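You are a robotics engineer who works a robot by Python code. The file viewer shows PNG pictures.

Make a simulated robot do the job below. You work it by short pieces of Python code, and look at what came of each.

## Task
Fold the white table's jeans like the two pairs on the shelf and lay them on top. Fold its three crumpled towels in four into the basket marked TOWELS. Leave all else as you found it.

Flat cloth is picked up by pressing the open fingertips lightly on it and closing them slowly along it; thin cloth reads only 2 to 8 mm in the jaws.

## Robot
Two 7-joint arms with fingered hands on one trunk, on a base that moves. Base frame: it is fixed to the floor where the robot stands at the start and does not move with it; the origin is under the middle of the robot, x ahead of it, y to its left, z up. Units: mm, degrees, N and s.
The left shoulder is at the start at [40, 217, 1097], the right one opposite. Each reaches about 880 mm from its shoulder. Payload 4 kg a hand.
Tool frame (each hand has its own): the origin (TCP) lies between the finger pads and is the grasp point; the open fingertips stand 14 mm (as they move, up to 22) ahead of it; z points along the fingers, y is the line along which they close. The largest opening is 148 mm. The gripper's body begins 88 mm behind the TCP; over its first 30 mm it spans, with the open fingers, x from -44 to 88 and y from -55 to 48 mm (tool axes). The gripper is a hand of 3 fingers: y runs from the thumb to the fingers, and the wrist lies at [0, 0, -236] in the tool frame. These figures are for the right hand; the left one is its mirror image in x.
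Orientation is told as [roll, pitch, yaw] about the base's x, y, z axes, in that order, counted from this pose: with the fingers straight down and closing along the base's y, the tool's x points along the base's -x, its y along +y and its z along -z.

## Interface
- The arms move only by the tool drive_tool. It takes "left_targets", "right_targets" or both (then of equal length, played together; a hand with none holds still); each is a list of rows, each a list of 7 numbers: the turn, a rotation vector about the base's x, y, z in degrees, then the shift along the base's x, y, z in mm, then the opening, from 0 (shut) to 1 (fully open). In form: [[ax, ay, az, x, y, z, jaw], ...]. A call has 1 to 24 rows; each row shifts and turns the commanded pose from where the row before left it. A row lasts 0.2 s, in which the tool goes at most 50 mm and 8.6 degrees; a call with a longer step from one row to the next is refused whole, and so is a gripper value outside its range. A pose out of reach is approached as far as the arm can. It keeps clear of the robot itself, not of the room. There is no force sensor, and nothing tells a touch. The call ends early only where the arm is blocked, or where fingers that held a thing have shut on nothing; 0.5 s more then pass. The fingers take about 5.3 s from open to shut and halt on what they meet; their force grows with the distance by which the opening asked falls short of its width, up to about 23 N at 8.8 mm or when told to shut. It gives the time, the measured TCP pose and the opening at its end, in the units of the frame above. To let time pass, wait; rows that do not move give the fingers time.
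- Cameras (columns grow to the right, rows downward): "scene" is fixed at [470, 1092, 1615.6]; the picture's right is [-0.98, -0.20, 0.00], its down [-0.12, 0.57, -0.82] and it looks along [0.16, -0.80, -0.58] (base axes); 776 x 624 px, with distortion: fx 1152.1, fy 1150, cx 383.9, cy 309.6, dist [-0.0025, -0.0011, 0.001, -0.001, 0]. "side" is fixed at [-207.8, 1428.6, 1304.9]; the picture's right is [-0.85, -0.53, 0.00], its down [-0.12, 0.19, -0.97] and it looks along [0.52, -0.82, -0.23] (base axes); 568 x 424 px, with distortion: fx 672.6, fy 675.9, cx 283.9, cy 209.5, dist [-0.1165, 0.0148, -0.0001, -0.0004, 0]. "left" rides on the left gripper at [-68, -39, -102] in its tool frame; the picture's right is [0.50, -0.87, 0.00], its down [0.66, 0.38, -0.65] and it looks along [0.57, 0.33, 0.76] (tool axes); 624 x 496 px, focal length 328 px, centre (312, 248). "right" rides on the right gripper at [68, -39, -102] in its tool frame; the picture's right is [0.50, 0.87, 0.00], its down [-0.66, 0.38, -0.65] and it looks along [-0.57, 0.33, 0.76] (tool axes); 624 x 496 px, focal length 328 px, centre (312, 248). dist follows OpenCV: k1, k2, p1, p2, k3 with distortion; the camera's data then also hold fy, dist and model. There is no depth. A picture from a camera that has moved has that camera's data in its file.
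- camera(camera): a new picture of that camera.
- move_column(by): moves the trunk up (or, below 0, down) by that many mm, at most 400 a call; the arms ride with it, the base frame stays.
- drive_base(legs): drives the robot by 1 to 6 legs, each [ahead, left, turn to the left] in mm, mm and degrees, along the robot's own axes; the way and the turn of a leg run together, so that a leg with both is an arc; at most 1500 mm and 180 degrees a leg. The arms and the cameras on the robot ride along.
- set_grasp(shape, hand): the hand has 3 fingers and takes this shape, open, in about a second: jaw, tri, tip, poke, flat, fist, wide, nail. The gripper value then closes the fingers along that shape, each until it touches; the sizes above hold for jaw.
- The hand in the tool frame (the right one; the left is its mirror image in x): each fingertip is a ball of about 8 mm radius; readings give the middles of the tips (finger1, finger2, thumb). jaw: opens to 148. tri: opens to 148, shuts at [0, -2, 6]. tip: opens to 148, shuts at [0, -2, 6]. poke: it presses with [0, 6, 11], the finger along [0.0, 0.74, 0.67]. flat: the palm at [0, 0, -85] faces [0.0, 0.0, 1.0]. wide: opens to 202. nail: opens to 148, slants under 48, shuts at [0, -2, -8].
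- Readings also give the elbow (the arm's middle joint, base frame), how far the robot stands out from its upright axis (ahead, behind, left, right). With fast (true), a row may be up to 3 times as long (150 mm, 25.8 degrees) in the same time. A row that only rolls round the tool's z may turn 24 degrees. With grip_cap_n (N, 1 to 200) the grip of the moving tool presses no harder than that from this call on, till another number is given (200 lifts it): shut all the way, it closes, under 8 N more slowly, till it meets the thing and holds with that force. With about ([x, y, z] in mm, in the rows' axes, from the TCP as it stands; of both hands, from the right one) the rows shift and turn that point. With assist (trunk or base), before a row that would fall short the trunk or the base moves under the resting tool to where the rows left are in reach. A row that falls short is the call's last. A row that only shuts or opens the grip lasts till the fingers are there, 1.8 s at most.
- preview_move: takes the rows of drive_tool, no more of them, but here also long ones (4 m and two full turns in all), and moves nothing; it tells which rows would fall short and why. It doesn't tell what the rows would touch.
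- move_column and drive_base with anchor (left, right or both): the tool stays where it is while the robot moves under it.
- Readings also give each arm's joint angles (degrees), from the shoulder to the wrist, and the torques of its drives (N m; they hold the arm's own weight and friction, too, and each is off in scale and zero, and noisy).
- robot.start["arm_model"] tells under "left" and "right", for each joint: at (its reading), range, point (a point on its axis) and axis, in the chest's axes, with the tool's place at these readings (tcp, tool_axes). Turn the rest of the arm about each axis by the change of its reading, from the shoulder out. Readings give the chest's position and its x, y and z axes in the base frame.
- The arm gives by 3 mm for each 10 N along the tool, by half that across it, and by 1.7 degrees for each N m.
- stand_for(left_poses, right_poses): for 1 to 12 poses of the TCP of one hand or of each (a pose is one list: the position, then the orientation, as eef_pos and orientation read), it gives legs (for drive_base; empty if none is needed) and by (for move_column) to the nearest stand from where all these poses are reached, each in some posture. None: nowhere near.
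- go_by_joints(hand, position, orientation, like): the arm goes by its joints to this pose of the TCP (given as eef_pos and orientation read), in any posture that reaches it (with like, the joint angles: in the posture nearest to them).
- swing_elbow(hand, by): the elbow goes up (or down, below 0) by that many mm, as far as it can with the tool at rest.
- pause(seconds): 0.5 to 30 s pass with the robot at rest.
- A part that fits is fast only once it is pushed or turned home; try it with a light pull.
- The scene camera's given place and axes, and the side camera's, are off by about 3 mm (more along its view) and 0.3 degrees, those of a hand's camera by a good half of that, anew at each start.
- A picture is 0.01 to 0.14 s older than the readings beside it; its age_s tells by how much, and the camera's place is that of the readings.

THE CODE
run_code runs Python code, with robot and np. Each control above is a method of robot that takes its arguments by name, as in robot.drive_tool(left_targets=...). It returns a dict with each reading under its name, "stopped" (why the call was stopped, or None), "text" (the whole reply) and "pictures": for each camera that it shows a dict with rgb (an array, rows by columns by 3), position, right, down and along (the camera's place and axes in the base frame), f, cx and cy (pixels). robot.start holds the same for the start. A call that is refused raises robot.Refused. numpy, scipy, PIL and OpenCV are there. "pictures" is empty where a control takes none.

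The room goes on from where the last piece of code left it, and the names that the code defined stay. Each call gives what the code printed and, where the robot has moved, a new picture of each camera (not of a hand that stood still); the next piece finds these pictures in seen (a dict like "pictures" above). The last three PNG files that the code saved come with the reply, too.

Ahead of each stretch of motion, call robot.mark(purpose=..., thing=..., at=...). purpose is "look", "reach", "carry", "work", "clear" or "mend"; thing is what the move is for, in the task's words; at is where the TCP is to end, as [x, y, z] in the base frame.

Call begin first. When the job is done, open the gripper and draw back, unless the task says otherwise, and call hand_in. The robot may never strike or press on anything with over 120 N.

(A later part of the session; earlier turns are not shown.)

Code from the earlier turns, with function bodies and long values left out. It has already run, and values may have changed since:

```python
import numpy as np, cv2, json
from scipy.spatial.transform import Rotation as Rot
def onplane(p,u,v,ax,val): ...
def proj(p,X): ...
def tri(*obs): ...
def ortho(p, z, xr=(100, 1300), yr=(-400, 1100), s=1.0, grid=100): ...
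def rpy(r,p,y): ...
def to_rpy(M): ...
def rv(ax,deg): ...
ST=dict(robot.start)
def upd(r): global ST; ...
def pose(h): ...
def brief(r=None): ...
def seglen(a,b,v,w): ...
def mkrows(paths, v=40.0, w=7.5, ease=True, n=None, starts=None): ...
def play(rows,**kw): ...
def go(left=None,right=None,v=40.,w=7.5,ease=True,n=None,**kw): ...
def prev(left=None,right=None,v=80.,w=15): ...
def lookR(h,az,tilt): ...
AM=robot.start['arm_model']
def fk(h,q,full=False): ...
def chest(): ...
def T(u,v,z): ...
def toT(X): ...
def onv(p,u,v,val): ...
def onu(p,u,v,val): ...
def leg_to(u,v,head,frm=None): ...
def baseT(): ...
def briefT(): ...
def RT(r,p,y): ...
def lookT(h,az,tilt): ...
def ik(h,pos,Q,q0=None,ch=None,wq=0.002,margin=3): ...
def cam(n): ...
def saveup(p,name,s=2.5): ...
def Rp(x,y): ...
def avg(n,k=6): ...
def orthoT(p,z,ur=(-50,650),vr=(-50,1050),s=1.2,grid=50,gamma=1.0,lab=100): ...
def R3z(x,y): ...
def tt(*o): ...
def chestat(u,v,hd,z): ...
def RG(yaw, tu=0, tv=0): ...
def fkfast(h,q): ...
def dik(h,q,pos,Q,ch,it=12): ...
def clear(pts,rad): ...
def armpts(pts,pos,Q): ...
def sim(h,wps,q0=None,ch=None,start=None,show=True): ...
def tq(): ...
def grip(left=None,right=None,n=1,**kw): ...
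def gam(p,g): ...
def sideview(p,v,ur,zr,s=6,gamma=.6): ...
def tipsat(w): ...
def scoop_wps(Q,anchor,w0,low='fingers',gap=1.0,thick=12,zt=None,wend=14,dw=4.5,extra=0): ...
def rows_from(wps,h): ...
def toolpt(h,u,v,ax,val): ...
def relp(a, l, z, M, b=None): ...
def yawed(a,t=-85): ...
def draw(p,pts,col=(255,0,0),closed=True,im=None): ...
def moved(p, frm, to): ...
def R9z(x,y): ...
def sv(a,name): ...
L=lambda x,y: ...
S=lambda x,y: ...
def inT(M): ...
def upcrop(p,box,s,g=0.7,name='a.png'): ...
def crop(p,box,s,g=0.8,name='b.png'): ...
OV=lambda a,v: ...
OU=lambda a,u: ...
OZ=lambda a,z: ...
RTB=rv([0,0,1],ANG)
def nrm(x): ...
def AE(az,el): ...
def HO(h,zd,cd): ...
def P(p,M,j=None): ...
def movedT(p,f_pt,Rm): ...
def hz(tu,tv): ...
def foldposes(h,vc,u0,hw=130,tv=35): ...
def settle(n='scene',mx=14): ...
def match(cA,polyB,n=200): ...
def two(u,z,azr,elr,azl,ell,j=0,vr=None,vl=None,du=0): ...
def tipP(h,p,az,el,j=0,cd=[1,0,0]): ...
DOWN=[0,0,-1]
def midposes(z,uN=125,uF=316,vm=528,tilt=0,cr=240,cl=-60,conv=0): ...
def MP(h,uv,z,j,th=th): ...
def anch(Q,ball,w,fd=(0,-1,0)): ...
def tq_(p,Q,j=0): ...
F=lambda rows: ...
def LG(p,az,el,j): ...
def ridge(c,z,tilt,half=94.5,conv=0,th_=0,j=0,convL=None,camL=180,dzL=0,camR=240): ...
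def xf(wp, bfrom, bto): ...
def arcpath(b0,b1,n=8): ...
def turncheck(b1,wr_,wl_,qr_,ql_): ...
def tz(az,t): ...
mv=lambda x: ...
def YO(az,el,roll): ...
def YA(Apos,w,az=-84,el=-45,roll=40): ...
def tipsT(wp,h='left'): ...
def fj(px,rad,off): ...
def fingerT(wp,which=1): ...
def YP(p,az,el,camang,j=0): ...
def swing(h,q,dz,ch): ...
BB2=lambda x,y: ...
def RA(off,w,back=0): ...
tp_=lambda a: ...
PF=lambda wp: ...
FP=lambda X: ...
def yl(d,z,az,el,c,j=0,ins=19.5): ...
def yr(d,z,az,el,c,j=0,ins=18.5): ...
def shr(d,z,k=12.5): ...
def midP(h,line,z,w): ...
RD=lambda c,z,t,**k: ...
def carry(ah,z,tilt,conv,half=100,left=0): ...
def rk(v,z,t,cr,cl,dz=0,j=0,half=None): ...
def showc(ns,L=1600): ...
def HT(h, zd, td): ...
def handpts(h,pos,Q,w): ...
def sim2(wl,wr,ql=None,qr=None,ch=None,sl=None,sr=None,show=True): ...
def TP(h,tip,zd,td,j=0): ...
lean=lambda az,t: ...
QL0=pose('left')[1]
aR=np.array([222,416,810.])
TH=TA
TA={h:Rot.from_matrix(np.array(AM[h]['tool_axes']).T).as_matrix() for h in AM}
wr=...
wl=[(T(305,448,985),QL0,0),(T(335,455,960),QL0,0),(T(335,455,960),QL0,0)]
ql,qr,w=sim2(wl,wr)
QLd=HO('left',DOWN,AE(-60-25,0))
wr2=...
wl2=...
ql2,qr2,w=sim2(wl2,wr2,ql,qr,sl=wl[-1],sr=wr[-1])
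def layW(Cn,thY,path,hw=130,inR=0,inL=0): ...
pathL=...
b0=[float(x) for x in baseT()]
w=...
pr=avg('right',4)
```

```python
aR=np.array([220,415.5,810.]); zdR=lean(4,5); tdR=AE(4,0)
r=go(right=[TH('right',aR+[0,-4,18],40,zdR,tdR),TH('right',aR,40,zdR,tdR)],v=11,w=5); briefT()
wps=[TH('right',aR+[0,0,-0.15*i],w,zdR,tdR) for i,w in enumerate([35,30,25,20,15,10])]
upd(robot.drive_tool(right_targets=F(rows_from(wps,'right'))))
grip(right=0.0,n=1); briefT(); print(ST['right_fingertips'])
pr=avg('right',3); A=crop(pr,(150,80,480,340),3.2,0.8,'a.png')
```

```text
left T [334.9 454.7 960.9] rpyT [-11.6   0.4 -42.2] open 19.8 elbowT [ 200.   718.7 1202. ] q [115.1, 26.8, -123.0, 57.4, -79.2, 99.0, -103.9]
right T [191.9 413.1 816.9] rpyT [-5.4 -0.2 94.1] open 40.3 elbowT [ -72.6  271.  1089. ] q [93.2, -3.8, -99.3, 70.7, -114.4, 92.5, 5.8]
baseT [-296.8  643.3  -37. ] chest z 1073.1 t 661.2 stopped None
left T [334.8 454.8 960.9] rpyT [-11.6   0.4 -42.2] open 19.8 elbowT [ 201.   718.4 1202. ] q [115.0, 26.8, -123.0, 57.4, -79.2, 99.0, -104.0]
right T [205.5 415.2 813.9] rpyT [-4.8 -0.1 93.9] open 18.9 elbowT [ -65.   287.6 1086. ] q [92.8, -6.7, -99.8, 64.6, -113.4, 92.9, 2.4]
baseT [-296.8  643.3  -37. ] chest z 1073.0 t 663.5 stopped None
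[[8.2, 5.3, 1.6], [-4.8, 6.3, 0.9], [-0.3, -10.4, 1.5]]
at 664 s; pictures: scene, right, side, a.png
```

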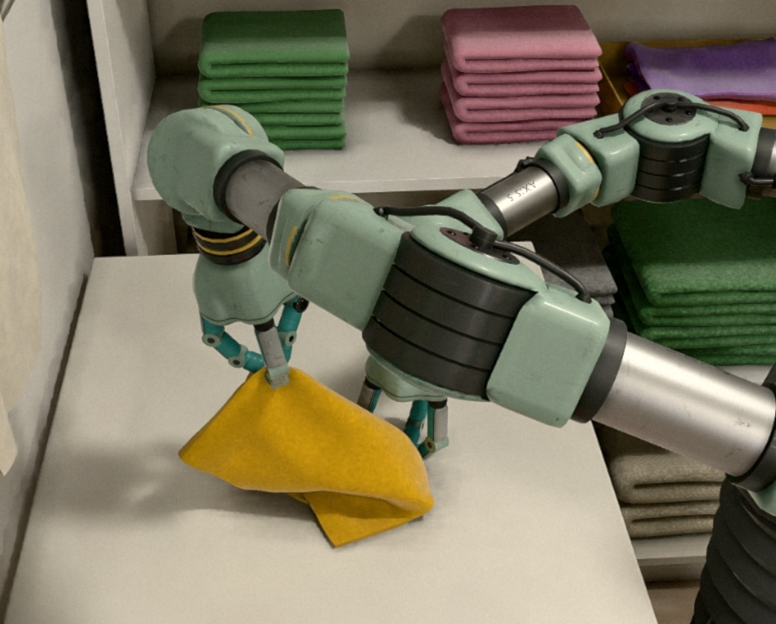

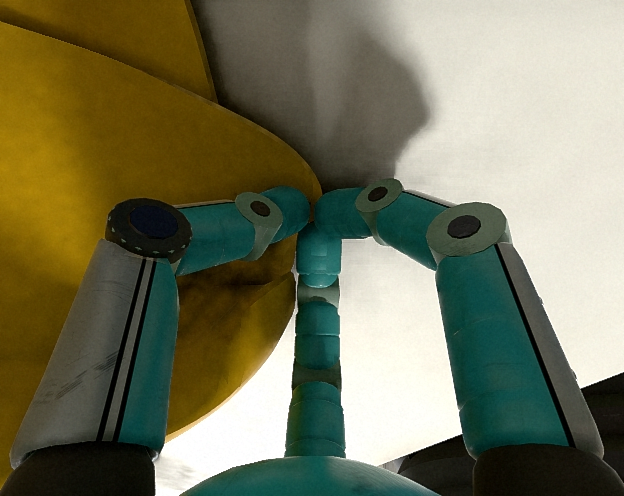

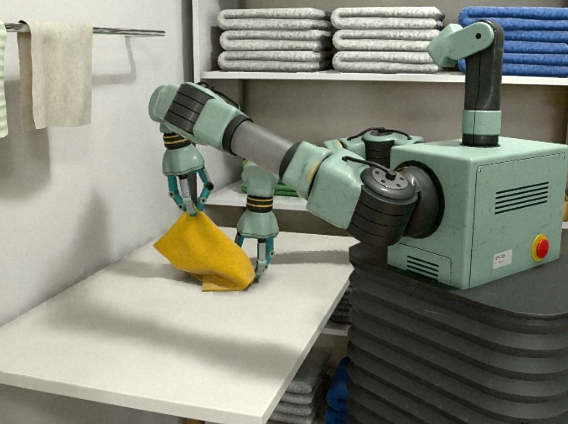

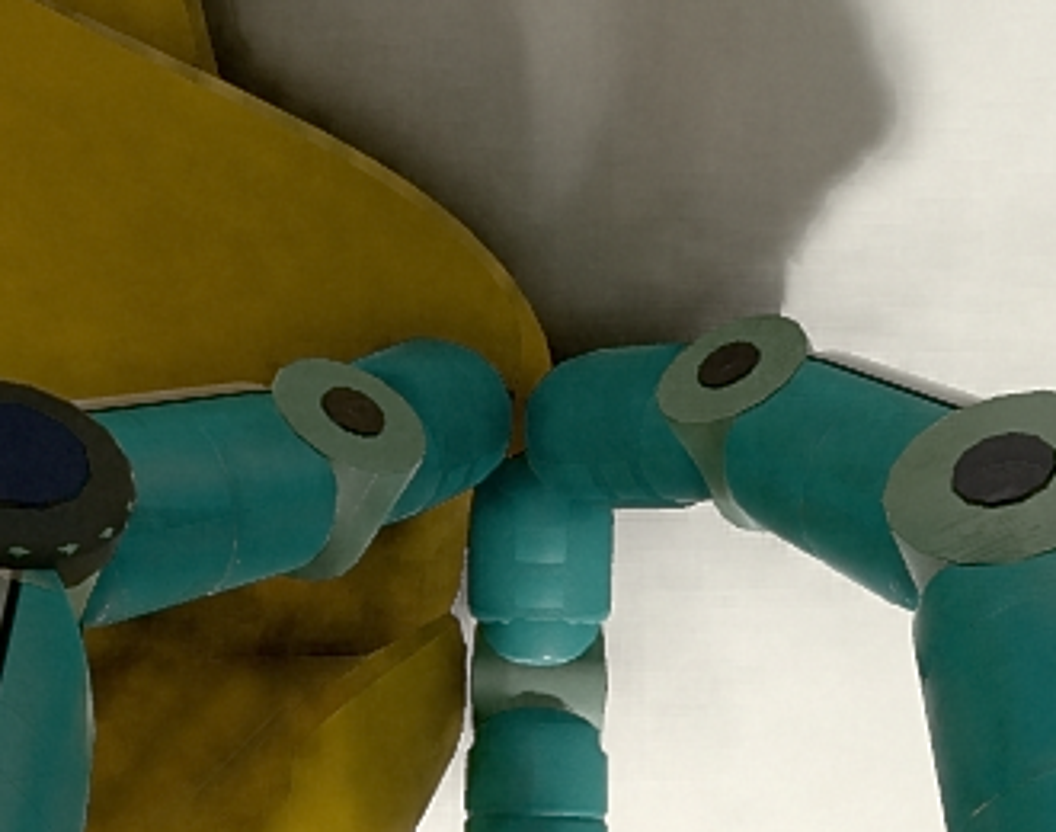

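```python
pl=avg('left',10); B=crop(pl,(330,30,560,230),5,0.6,'b.png')
pr=avg('right',12); A=crop(pr,(250,140,390,300),7,0.5,'a.png')
print(proj(pl,ST['right_eef_pos']))
```

```text
[[444.8 118.2]]
at 664 s; pictures: b.png, a.png
```

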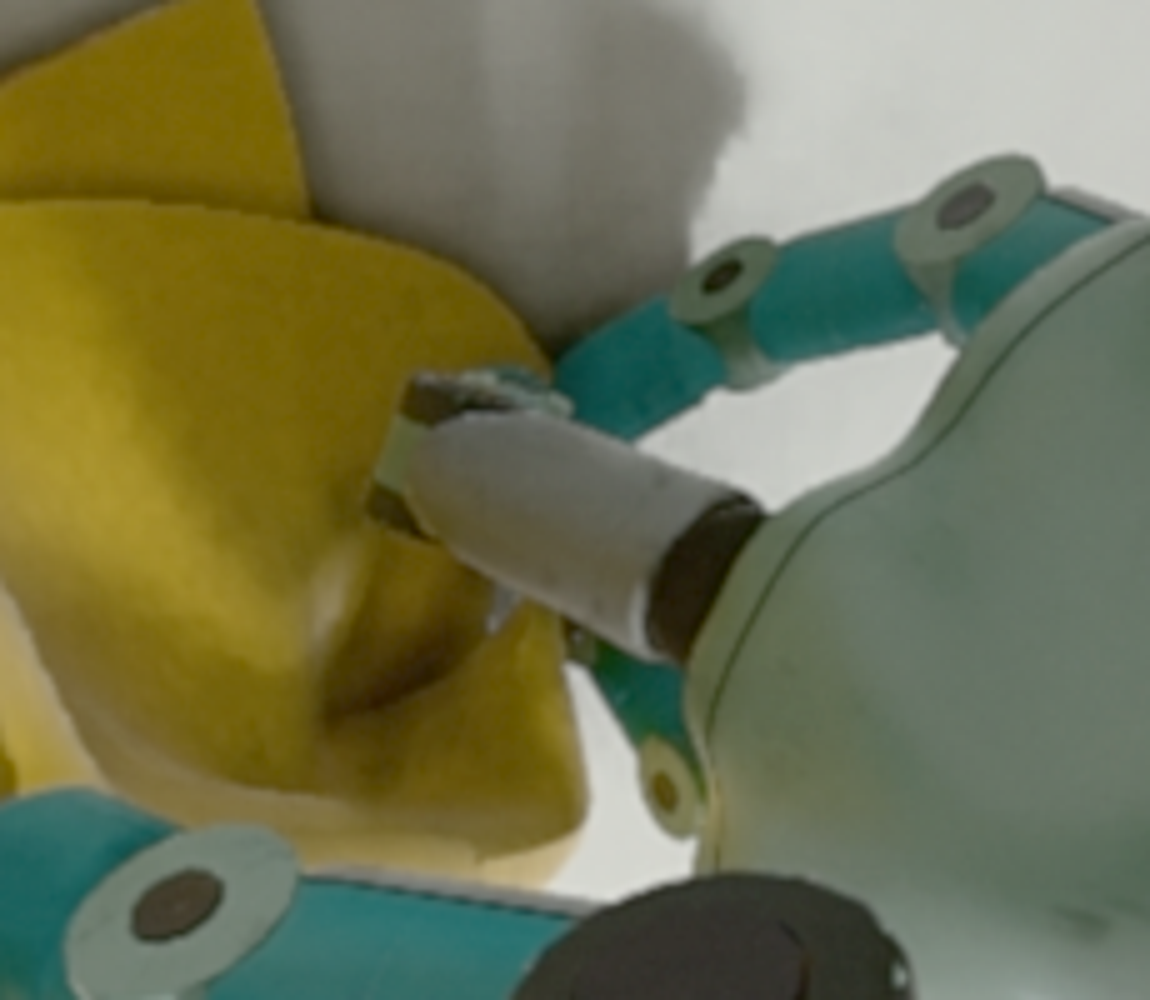

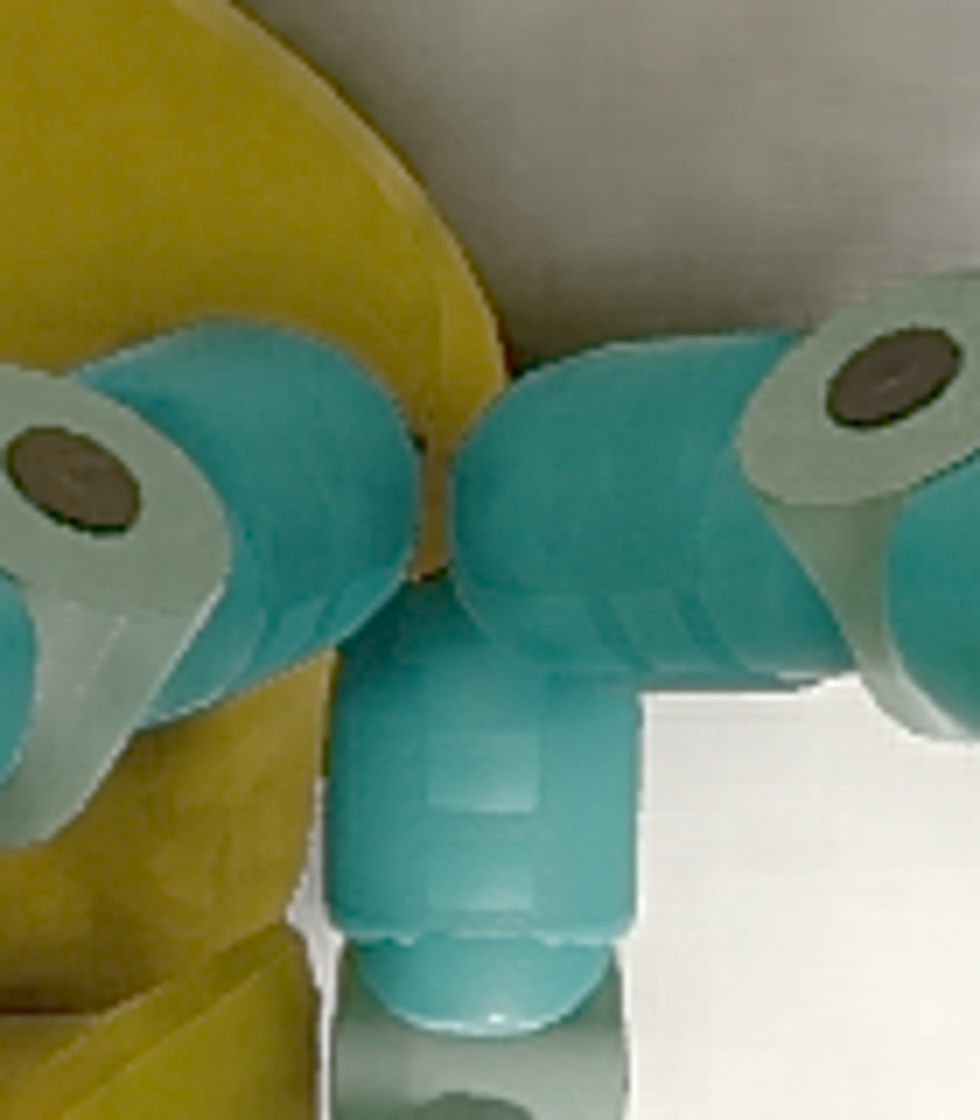

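```python
r=go(right=[TP('right',(203,410,835),lean(0,7),AE(0,0))],v=8,w=4); briefT(); print(ST['right_fingertips'])
pr=avg('right',4); A=crop(pr,(150,80,480,340),3.2,0.7,'a.png')
```

```text
left T [335.5 454.6 960.5] rpyT [-11.7   0.4 -42.2] open 19.8 elbowT [ 200.   718.7 1202. ] q [115.1, 26.9, -123.0, 57.6, -79.2, 98.9, -103.8]
right T [203.2 409.4 838.1] rpyT [-6.8  0.2 90.2] open 17.3 elbowT [ -71.6  274.9 1103. ] q [95.3, -4.3, -98.5, 69.3, -114.3, 93.2, 8.4]
baseT [-296.7  643.3  -37. ] chest z 1073.0 t 664.9 stopped None
[[7.5, 3.5, 0.3], [-3.8, 4.1, 1.2], [0.6, -11.5, 3.8]]
at 665 s; pictures: scene, right, side, a.png
```

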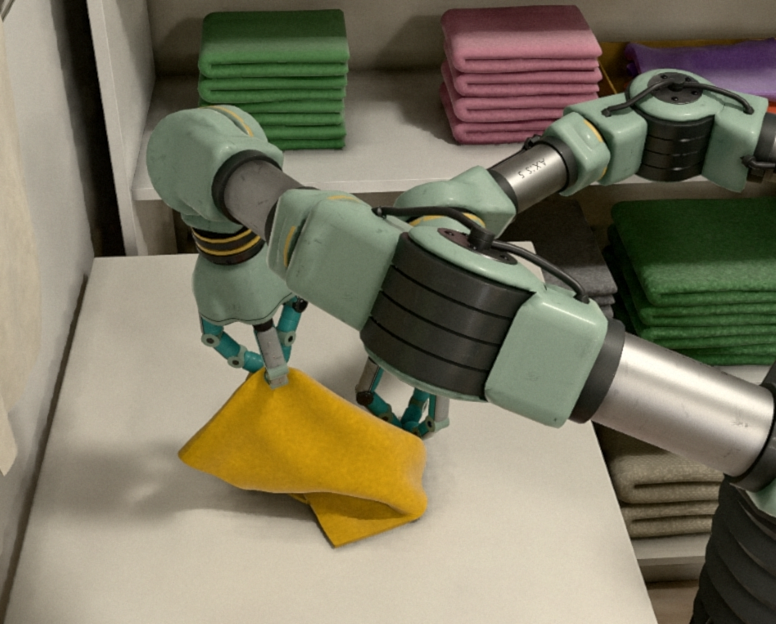

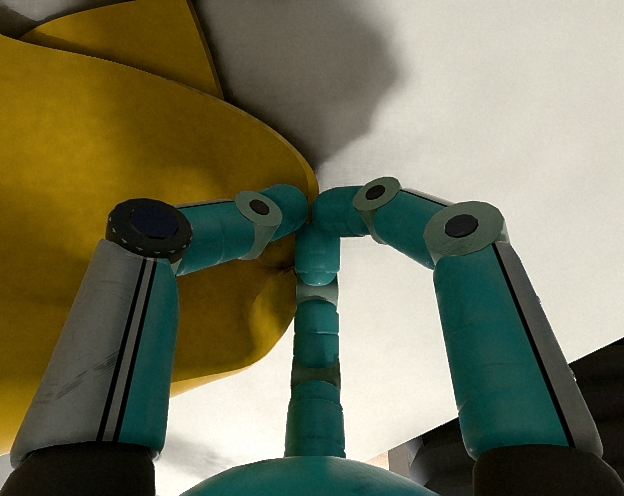

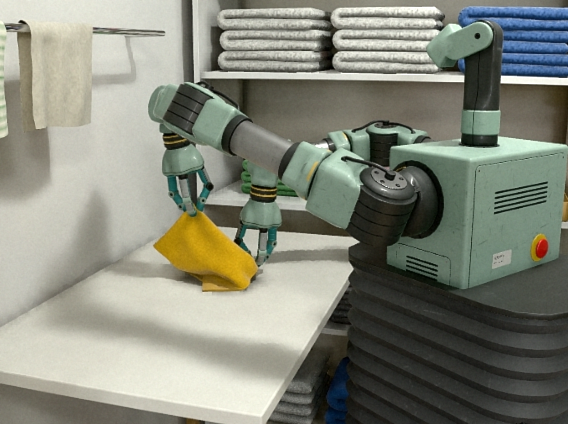

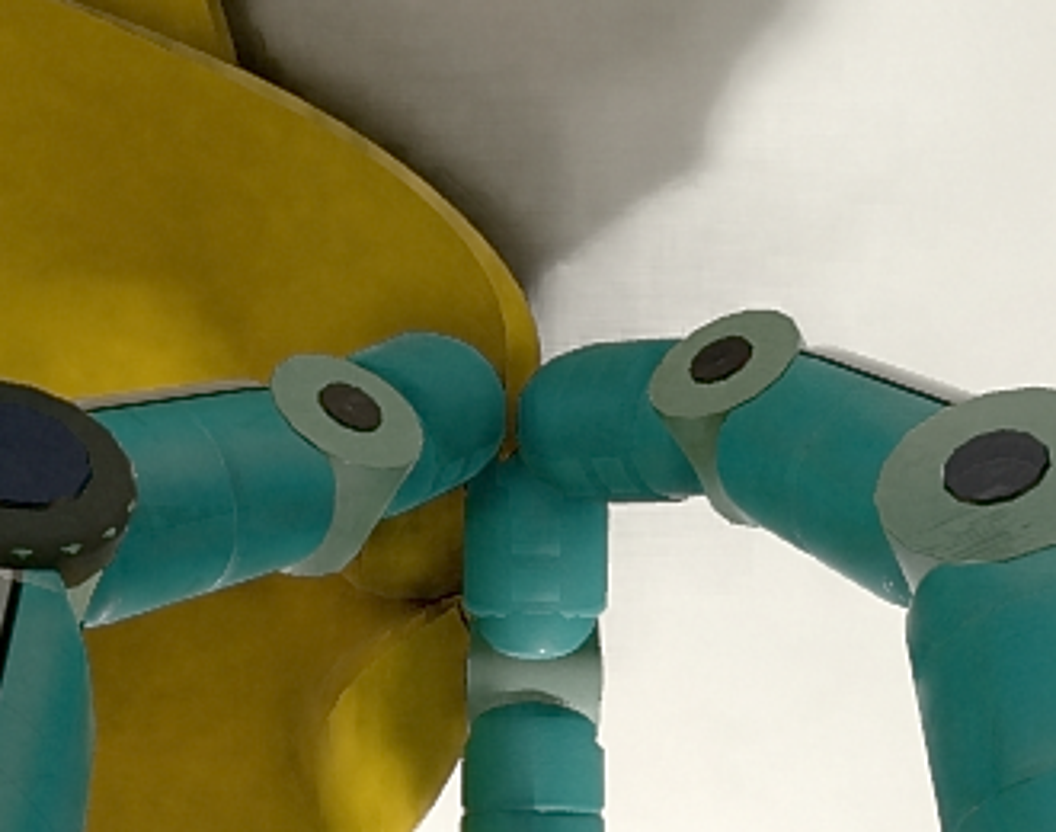

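```python
QLd=HO('left',hz(3,-8),AE(-60-18,0))
wr2=[TP('right',(180,372,850),lean(-15,10),AE(-12,0)),TP('right',(152,335,852),lean(-28,14),AE(-26,0))]
wl2=[(T(352,435,910),QL0,0),P((358,412,836),QLd,0)]
ql2,qr2,w=sim2(wl2,wr2); print(w)
if w[0]<3 and w[2]>25:
    robot.mark(purpose='mend',thing='set the yellow towel down, holding its top corner',at=list(wl2[-1][0]))
    r=go(left=wl2,right=wr2,v=14,w=4); briefT(); print(ST['right_fingertips'])
    ps=avg('scene',3); sv(orthoT(ps,805,(100,480),(260,640),2.6,25,lab=50),'a.png')
```

```text
L [352. 435. 910.] [ 107   22 -123   47  -79   97 -108] 0.0  R [179. 372. 856.] [  97    3  -98   79 -118   93   23] 0.0 (121, 'table') gap 89
 L [358. 412. 836.] [ 103   22 -123   59  -85   77  -94] 0.0  R [151. 336. 858.] [  97   10  -98   90 -125   94   42] 0.0 (111, 'table') gap 121
[  0.  111.   88.7]
left T [357.6 411.4 837.3] rpyT [ -3.3  -8.2 -48.1] open 19.5 elbowT [ 208.2  684.3 1143. ] q [104.4, 23.0, -124.3, 60.6, -84.1, 75.4, -93.2]
right T [150.7 335.6 857.6] rpyT [-14.    0.7  63.8] open 15.7 elbowT [-126.5  199.8 1114. ] q [96.9, 10.3, -96.9, 90.9, -126.1, 96.0, 42.0]
baseT [-296.8  643.3  -37. ] chest z 1072.5 t 667.6 stopped None
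[[7.8, 3.1, 0.5], [-3.8, 4.2, -0.2], [-0.8, -11.6, 3.6]]
at 668 s; pictures: scene, right, left, side, a.png
```

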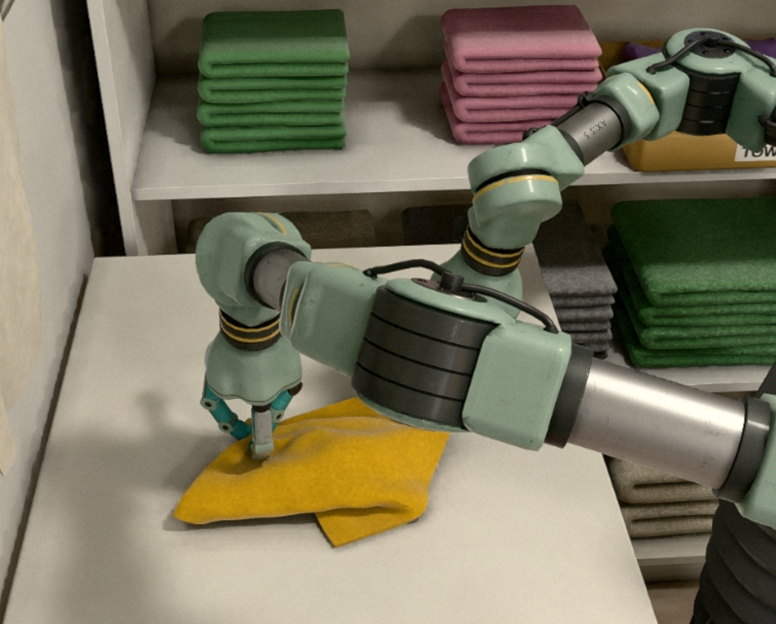

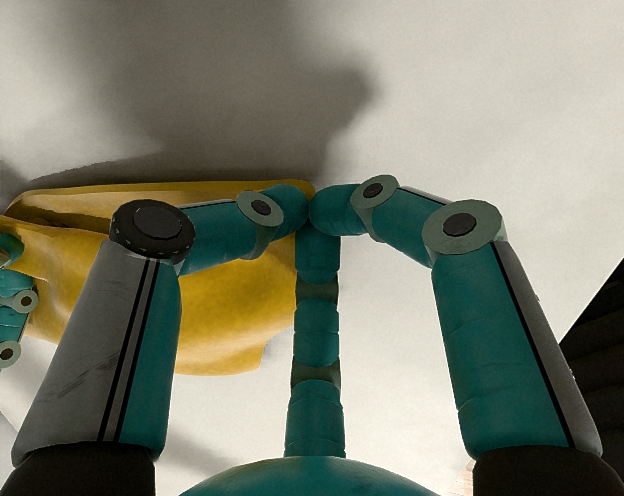

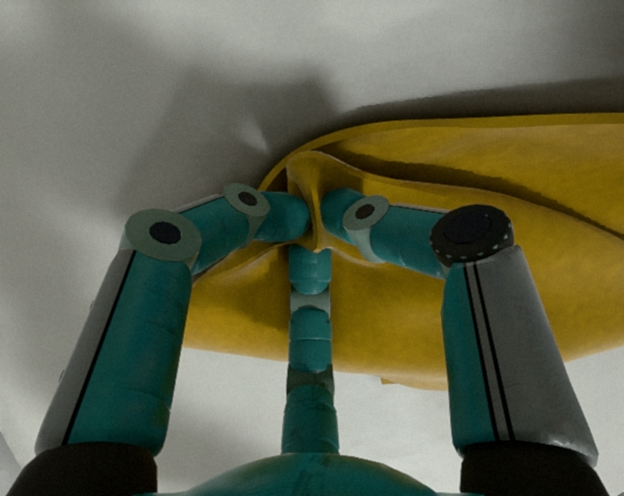

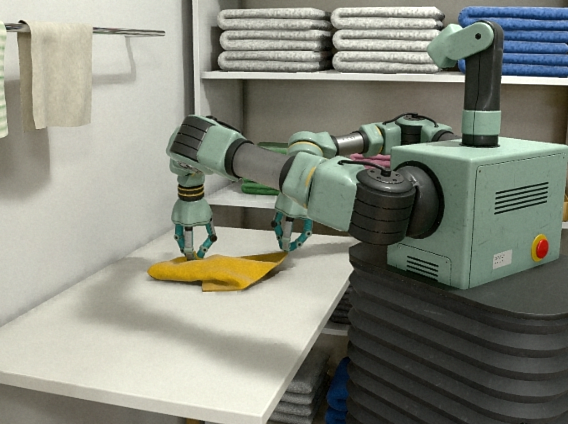

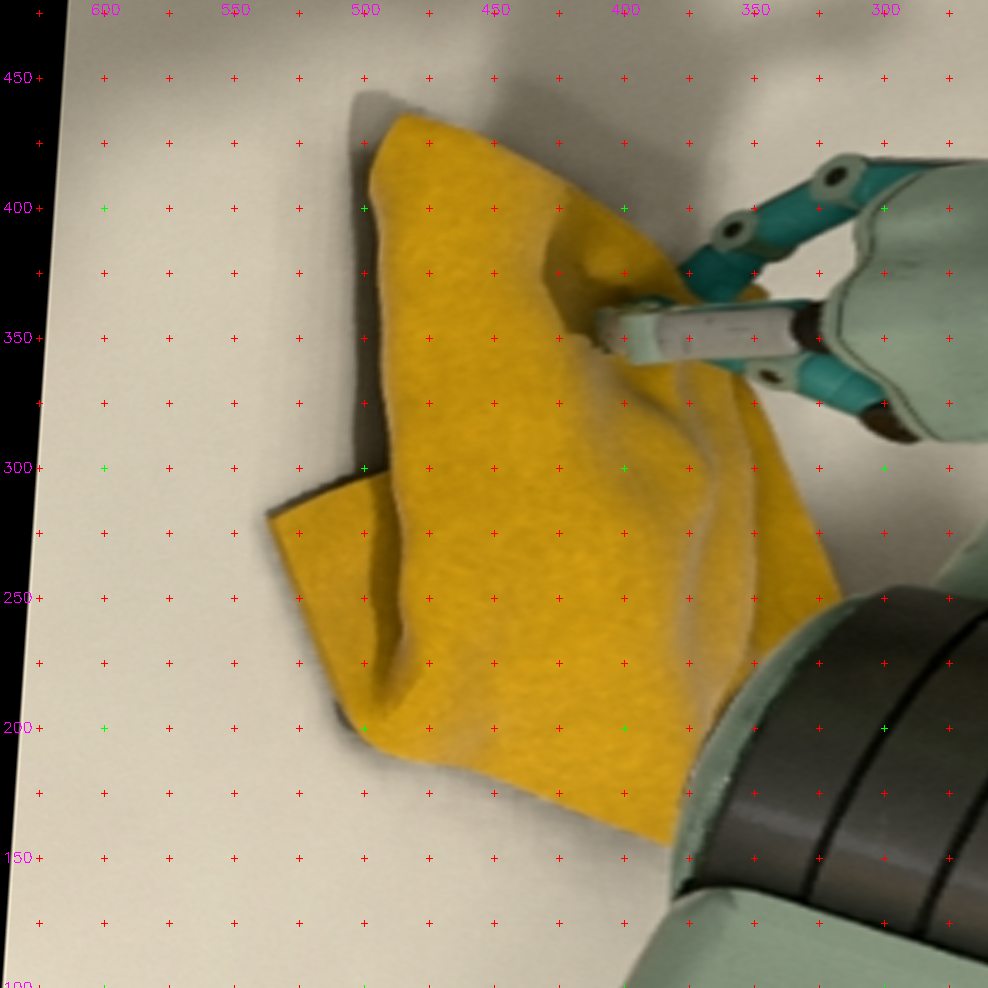

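```python
KF=np.array([282,537,0.]); aL=KF+19*AE(202,0)+21*AE(-68,0)+[0,0,808.5]; zdL=lean(-68,3); tdL=AE(-68,0); print(aL)
j1=40/148
wl=[P((357,416,872),QLd,j1),TH('left',(322,465,895),40,lean(-75,6),AE(-100,0)),TH('left',aL+[-5,14,42],40,zdL,tdL)]
pR=pose('right'); 
ql,qr,w=sim2(wl+[TH('left',aL,40,zdL,tdL)],[(pR[0],pR[1],0)]*4); print(w)
if w[0]<3 and w[2]>25:
    robot.mark(purpose='mend',thing='second top corner of the yellow towel',at=list(TH('left',aL,40,zdL,tdL)[0]))
    r=go(left=[P((358,412,839),QLd,j1)],v=1,n=6); print(ST['left_opening'])
    if ST['left_opening']>30:
        r=go(left=wl,v=24,w=7.5); briefT()
        pl=avg('left',4); ps=avg('scene',3)
        sv(orthoT(pl,803,(190,380),(430,620),5,25,gamma=0.7,lab=25),'a.png'); sv(orthoT(ps,805,(100,480),(260,640),2.6,25,lab=50),'b.png')
```

```text
[272.3 510.4 808.5]
 L [357. 416. 872.] [ 107   23 -125   59  -83   79  -96] 0.0  R [151. 336. 858.] [  97   10  -97   90 -126   96   41] 0.0 (130, 'table') gap 128
 L [327. 493. 898.] [ 117   34 -129   80  -85   79  -52] 0.0  R [151. 336. 858.] [  97   10  -97   90 -126   96   41] 0.0 (130, 'table') gap 132
 L [257. 551. 855.] [ 120   41 -133  104  -93   73   -1] 0.0  R [151. 336. 858.] [  97   10  -97   90 -126   96   41] 0.0 (130, 'table') gap 130
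 L [262. 537. 813.] [ 114   39 -133  101  -95   68    1] 0.0  R [151. 336. 858.] [  97   10  -97   90 -126   96   41] 0.0 (89, 'table') gap 124
[  0.   89.  124.5]
27.5
at 670 s; pictures: scene, left, side
```

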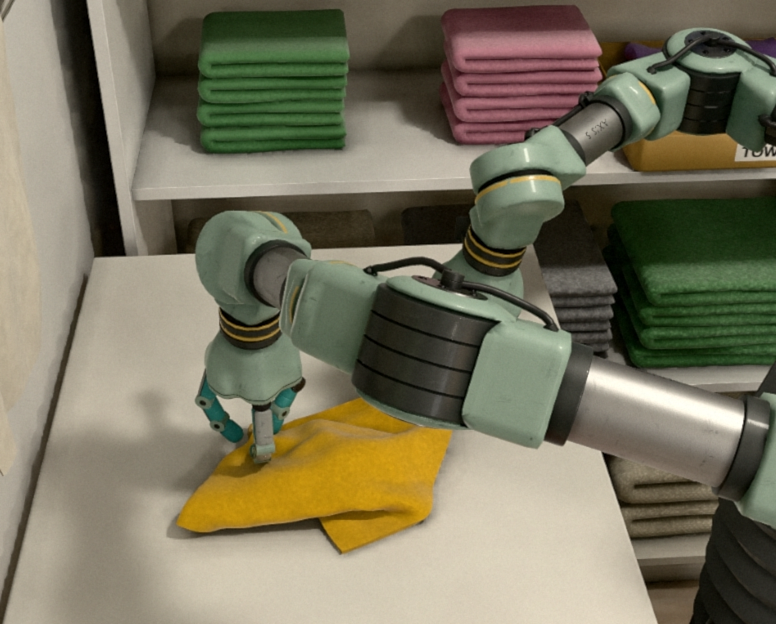

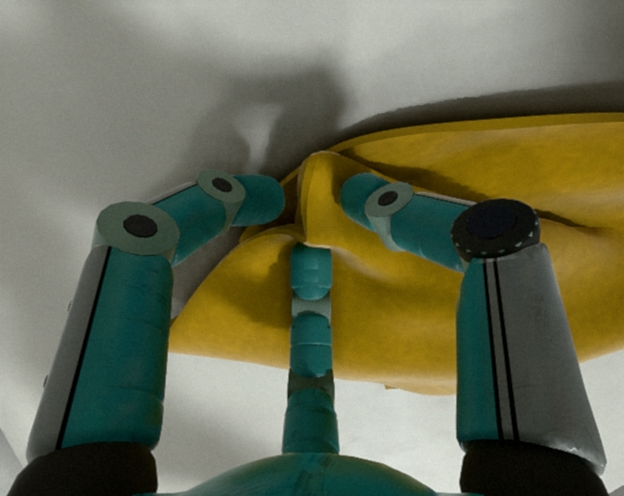

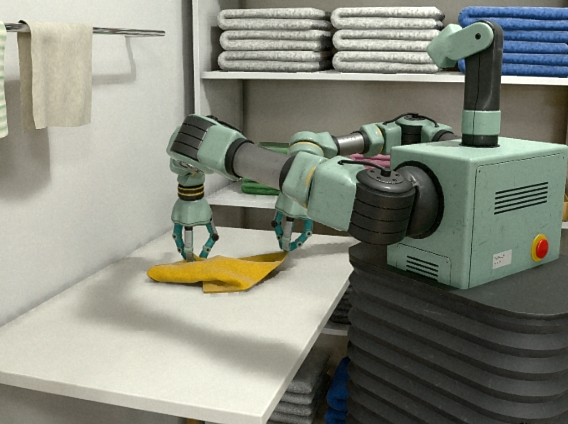

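```python
ps=seen['scene']; KF=OZ((ps,342.5,552.5),803).astype(float); KF[2]=0; print(KF)
aL=KF+19*AE(202,0)+21*AE(-68,0)+[0,0,808.5]
wl=[P((357,416,874),QLd,j1),TH('left',(322,465,895),40,lean(-75,6),AE(-100,0)),TH('left',aL+[-5,14,42],40,zdL,tdL)]
r=go(left=wl,v=24,w=7.5); briefT()
pl=avg('left',4); ps=avg('scene',3)
sv(orthoT(pl,803,(190,380),(430,620),5,25,gamma=0.7,lab=25),'a.png'); sv(orthoT(ps,805,(100,480),(260,640),2.6,25,lab=50),'b.png')
```

```text
[273. 542.   0.]
left T [247.6 555.8 855.6] rpyT [-3.   0.1 21.8] open 40.6 elbowT [ 213.2  834.3 1180. ] q [116.1, 45.4, -124.6, 107.4, -100.8, 80.0, 0.6]
right T [150.7 336.1 857.6] rpyT [-14.3   0.6  63.8] open 15.7 elbowT [-128.   198.1 1114. ] q [96.7, 10.6, -96.9, 91.5, -126.5, 95.6, 42.5]
baseT [-296.8  643.3  -37. ] chest z 1074.0 t 673.5 stopped None
at 674 s; pictures: scene, left, side, a.png, b.png
```

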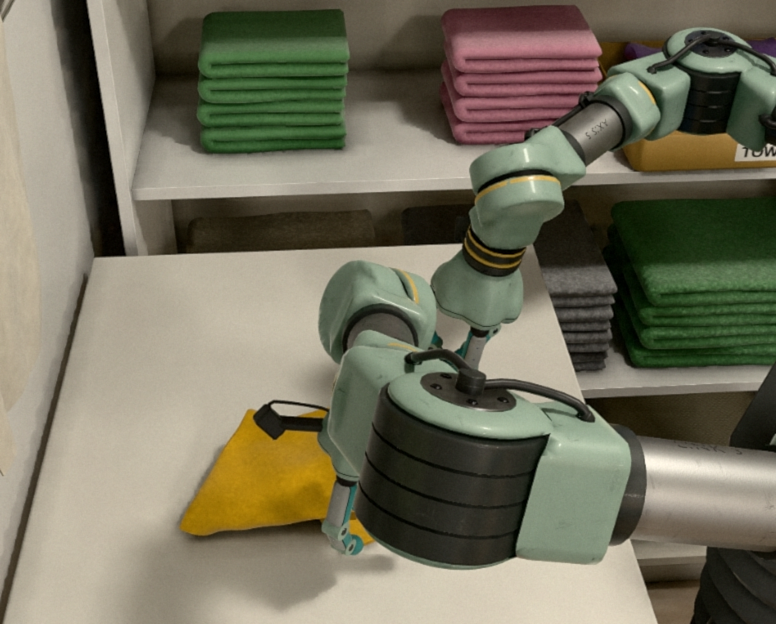

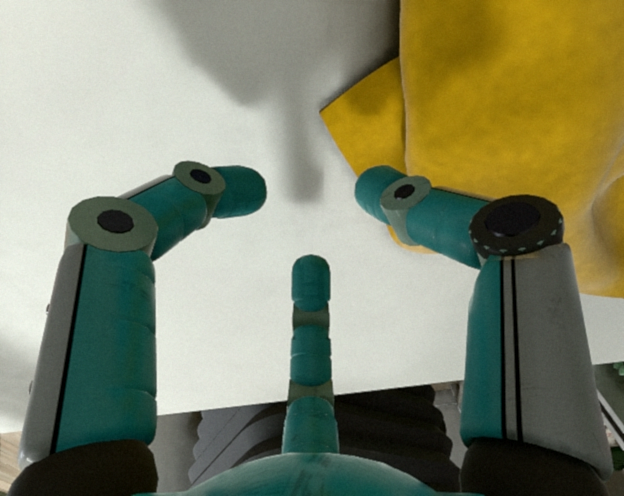

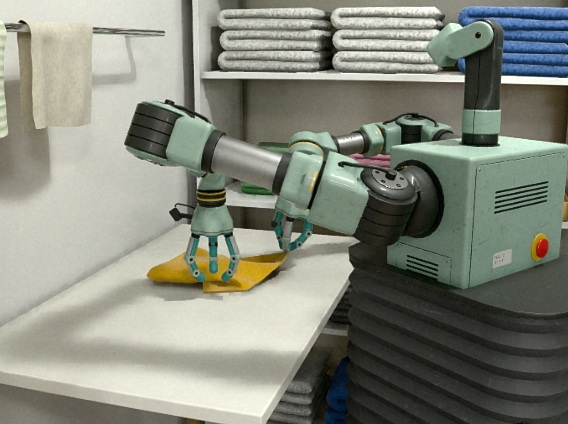

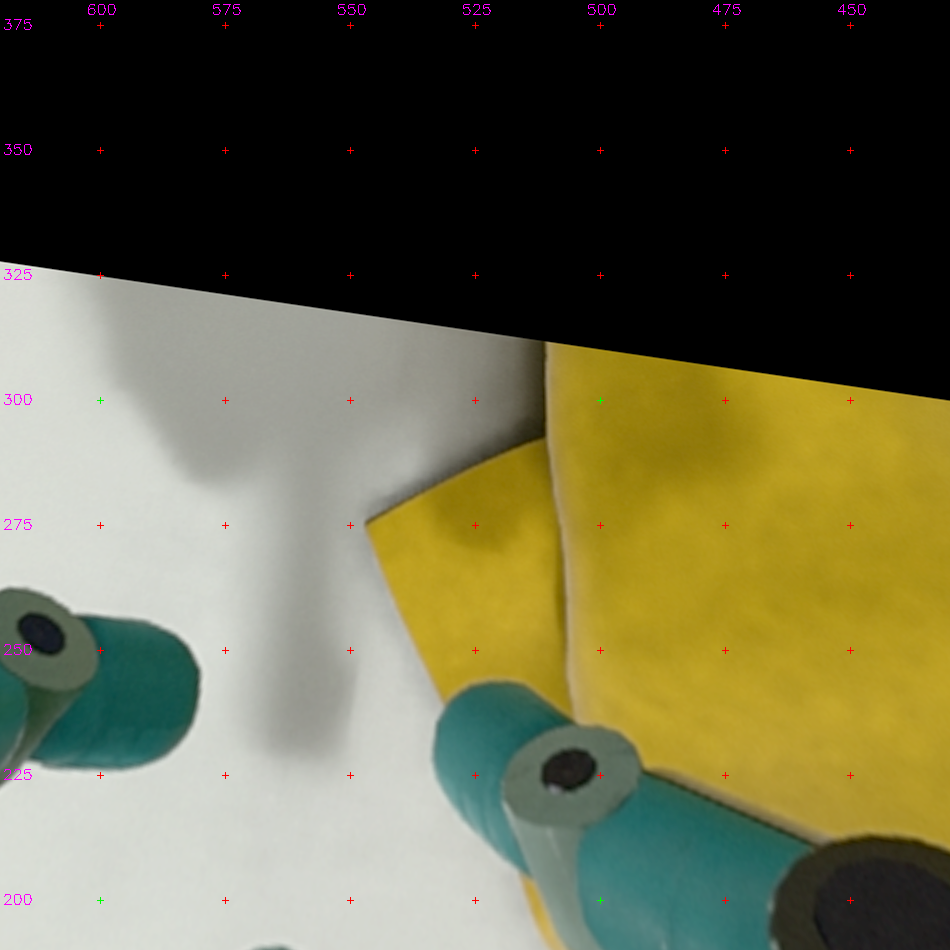

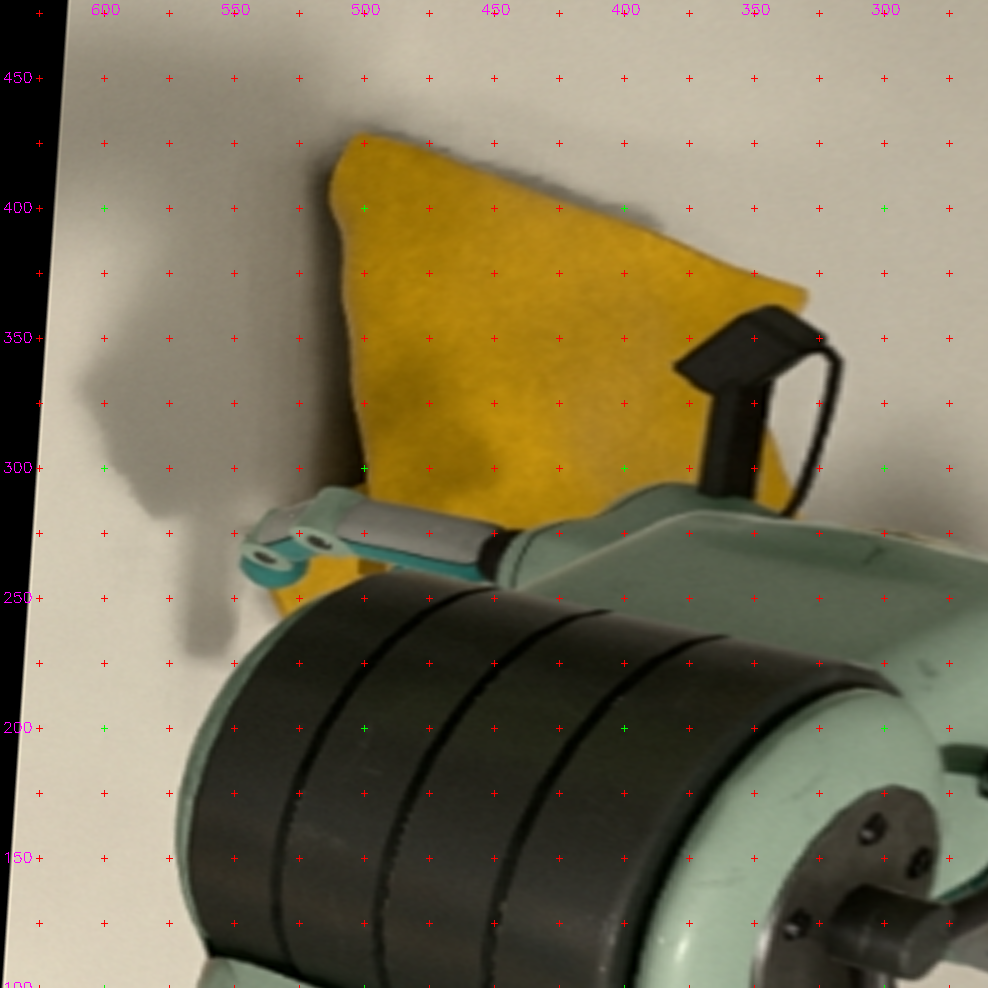

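```python
KF=np.array([275.5,547,0.]); tdL=AE(-66,0); zdL=lean(-66,3); aL=KF+21*AE(203,0)+25*tdL+[0,0,808.3]
r=go(left=[TH('left',aL-13*tdL+[0,0,9],40,zdL,tdL),TH('left',aL+[0,0,5],40,zdL,tdL),TH('left',aL,40,zdL,tdL)],v=10,w=5); briefT(); print(ST['left_fingertips'])
wps=[TH('left',aL,w,zdL,tdL) for i,w in enumerate([35,30,25,20,15,10])]
upd(robot.drive_tool(left_targets=F(rows_from(wps,'left'))))
grip(left=0.0,n=1); briefT(); print(ST['left_fingertips'])
pl=avg('left',6); A=crop(pl,(200,110,430,320),4.5,0.65,'a.png')
```

```text
left T [254.8 541.7 816. ] rpyT [-2.9 -0.1 23.8] open 41.3 elbowT [ 221.9  813.3 1157. ] q [110.1, 42.9, -124.3, 103.8, -102.8, 76.2, 4.3]
right T [150.4 336.3 858. ] rpyT [-14.4   0.6  63.8] open 15.7 elbowT [-127.   197.8 1114. ] q [96.7, 10.5, -96.9, 91.3, -126.5, 95.6, 42.4]
baseT [-296.8  643.3  -37. ] chest z 1074.1 t 675.5 stopped None
[[-24.5, 13.1, 6.0], [23.5, 14.8, 6.6], [0.3, -26.7, 4.1]]
left T [261.1 527.5 813.5] rpyT [-3.1 -0.1 24.3] open 10.9 elbowT [ 223.3  799.4 1154.1] q [108.9, 41.0, -123.6, 100.7, -102.1, 76.0, 3.8]
right T [150.4 336.1 857.9] rpyT [-14.4   0.6  63.8] open 15.7 elbowT [-127.   197.8 1114. ] q [96.7, 10.5, -96.9, 91.3, -126.5, 95.6, 42.4]
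baseT [-296.7  643.3  -37. ] chest z 1074.0 t 678.0 stopped None
[[-4.1, 4.0, 2.6], [6.2, 1.6, 2.3], [0.1, -6.6, 1.7]]
at 678 s; pictures: scene, left, side, a.png
```

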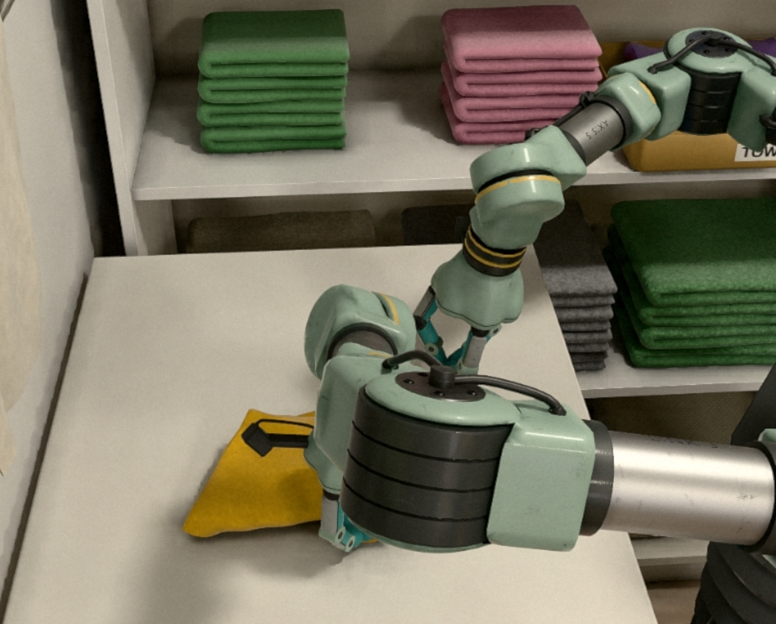

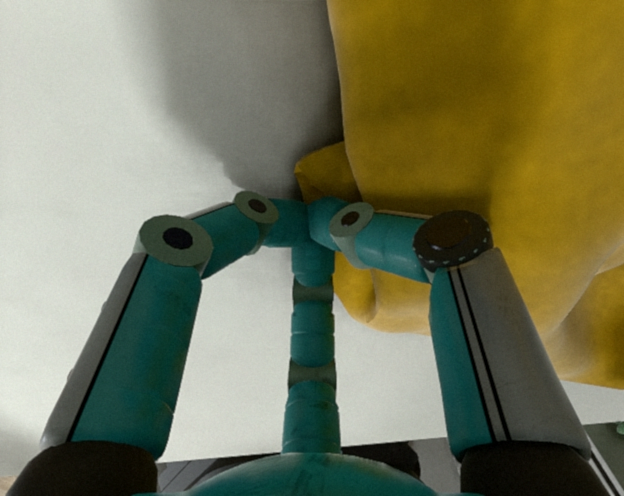

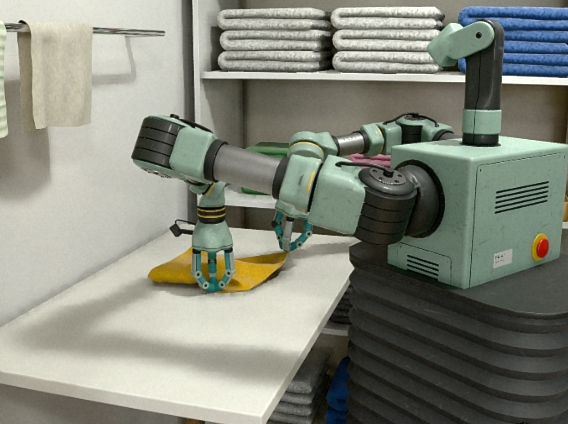

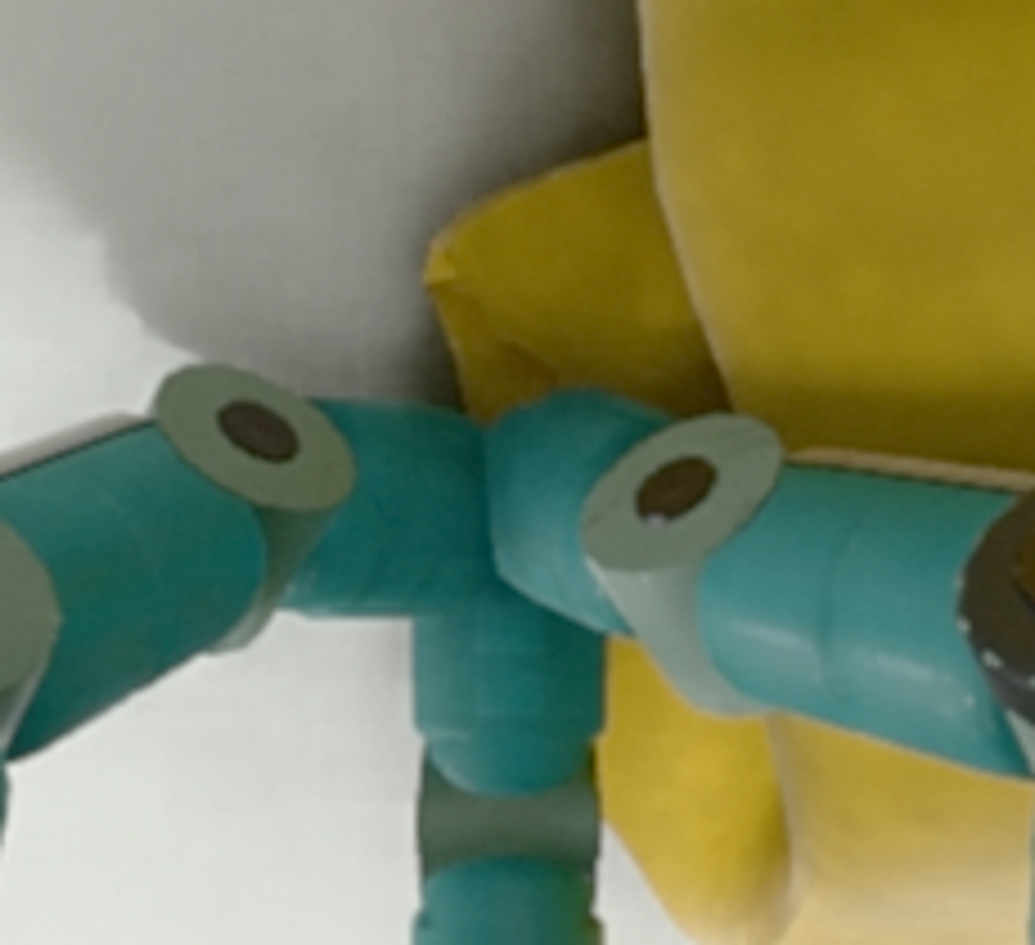

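```python
r=go(left=[TP('left',(259,532,828),lean(-60,5),AE(-62,0))],v=8,w=4); briefT(); print(ST['left_fingertips'])
pl=avg('left',6); A=crop(pl,(200,90,430,320),4.2,0.65,'a.png')
```

```text
STOPPED stopped in row 4 (left hand): the held thing left the tool; the commanded pose is now the measured one
left T [258.9 533.5 830. ] rpyT [-4.9 -0.5 27.9] open 0.0 elbowT [ 220.3  814.8 1162. ] q [111.2, 43.1, -123.1, 104.3, -103.7, 76.6, 9.2]
right T [150.7 336.  857.8] rpyT [-14.4   0.6  63.8] open 15.7 elbowT [-128.   198.1 1114. ] q [96.7, 10.6, -96.9, 91.5, -126.5, 95.6, 42.5]
baseT [-296.8  643.3  -37. ] chest z 1074.0 t 679.6 stopped stopped in row 4 (left hand): the held thing left the tool; the commanded pose is now the measured one
[[-5.8, 4.1, 7.1], [7.5, 4.3, 6.8], [0.3, -7.5, 6.9]]
at 680 s; pictures: scene, left, side, a.png
```

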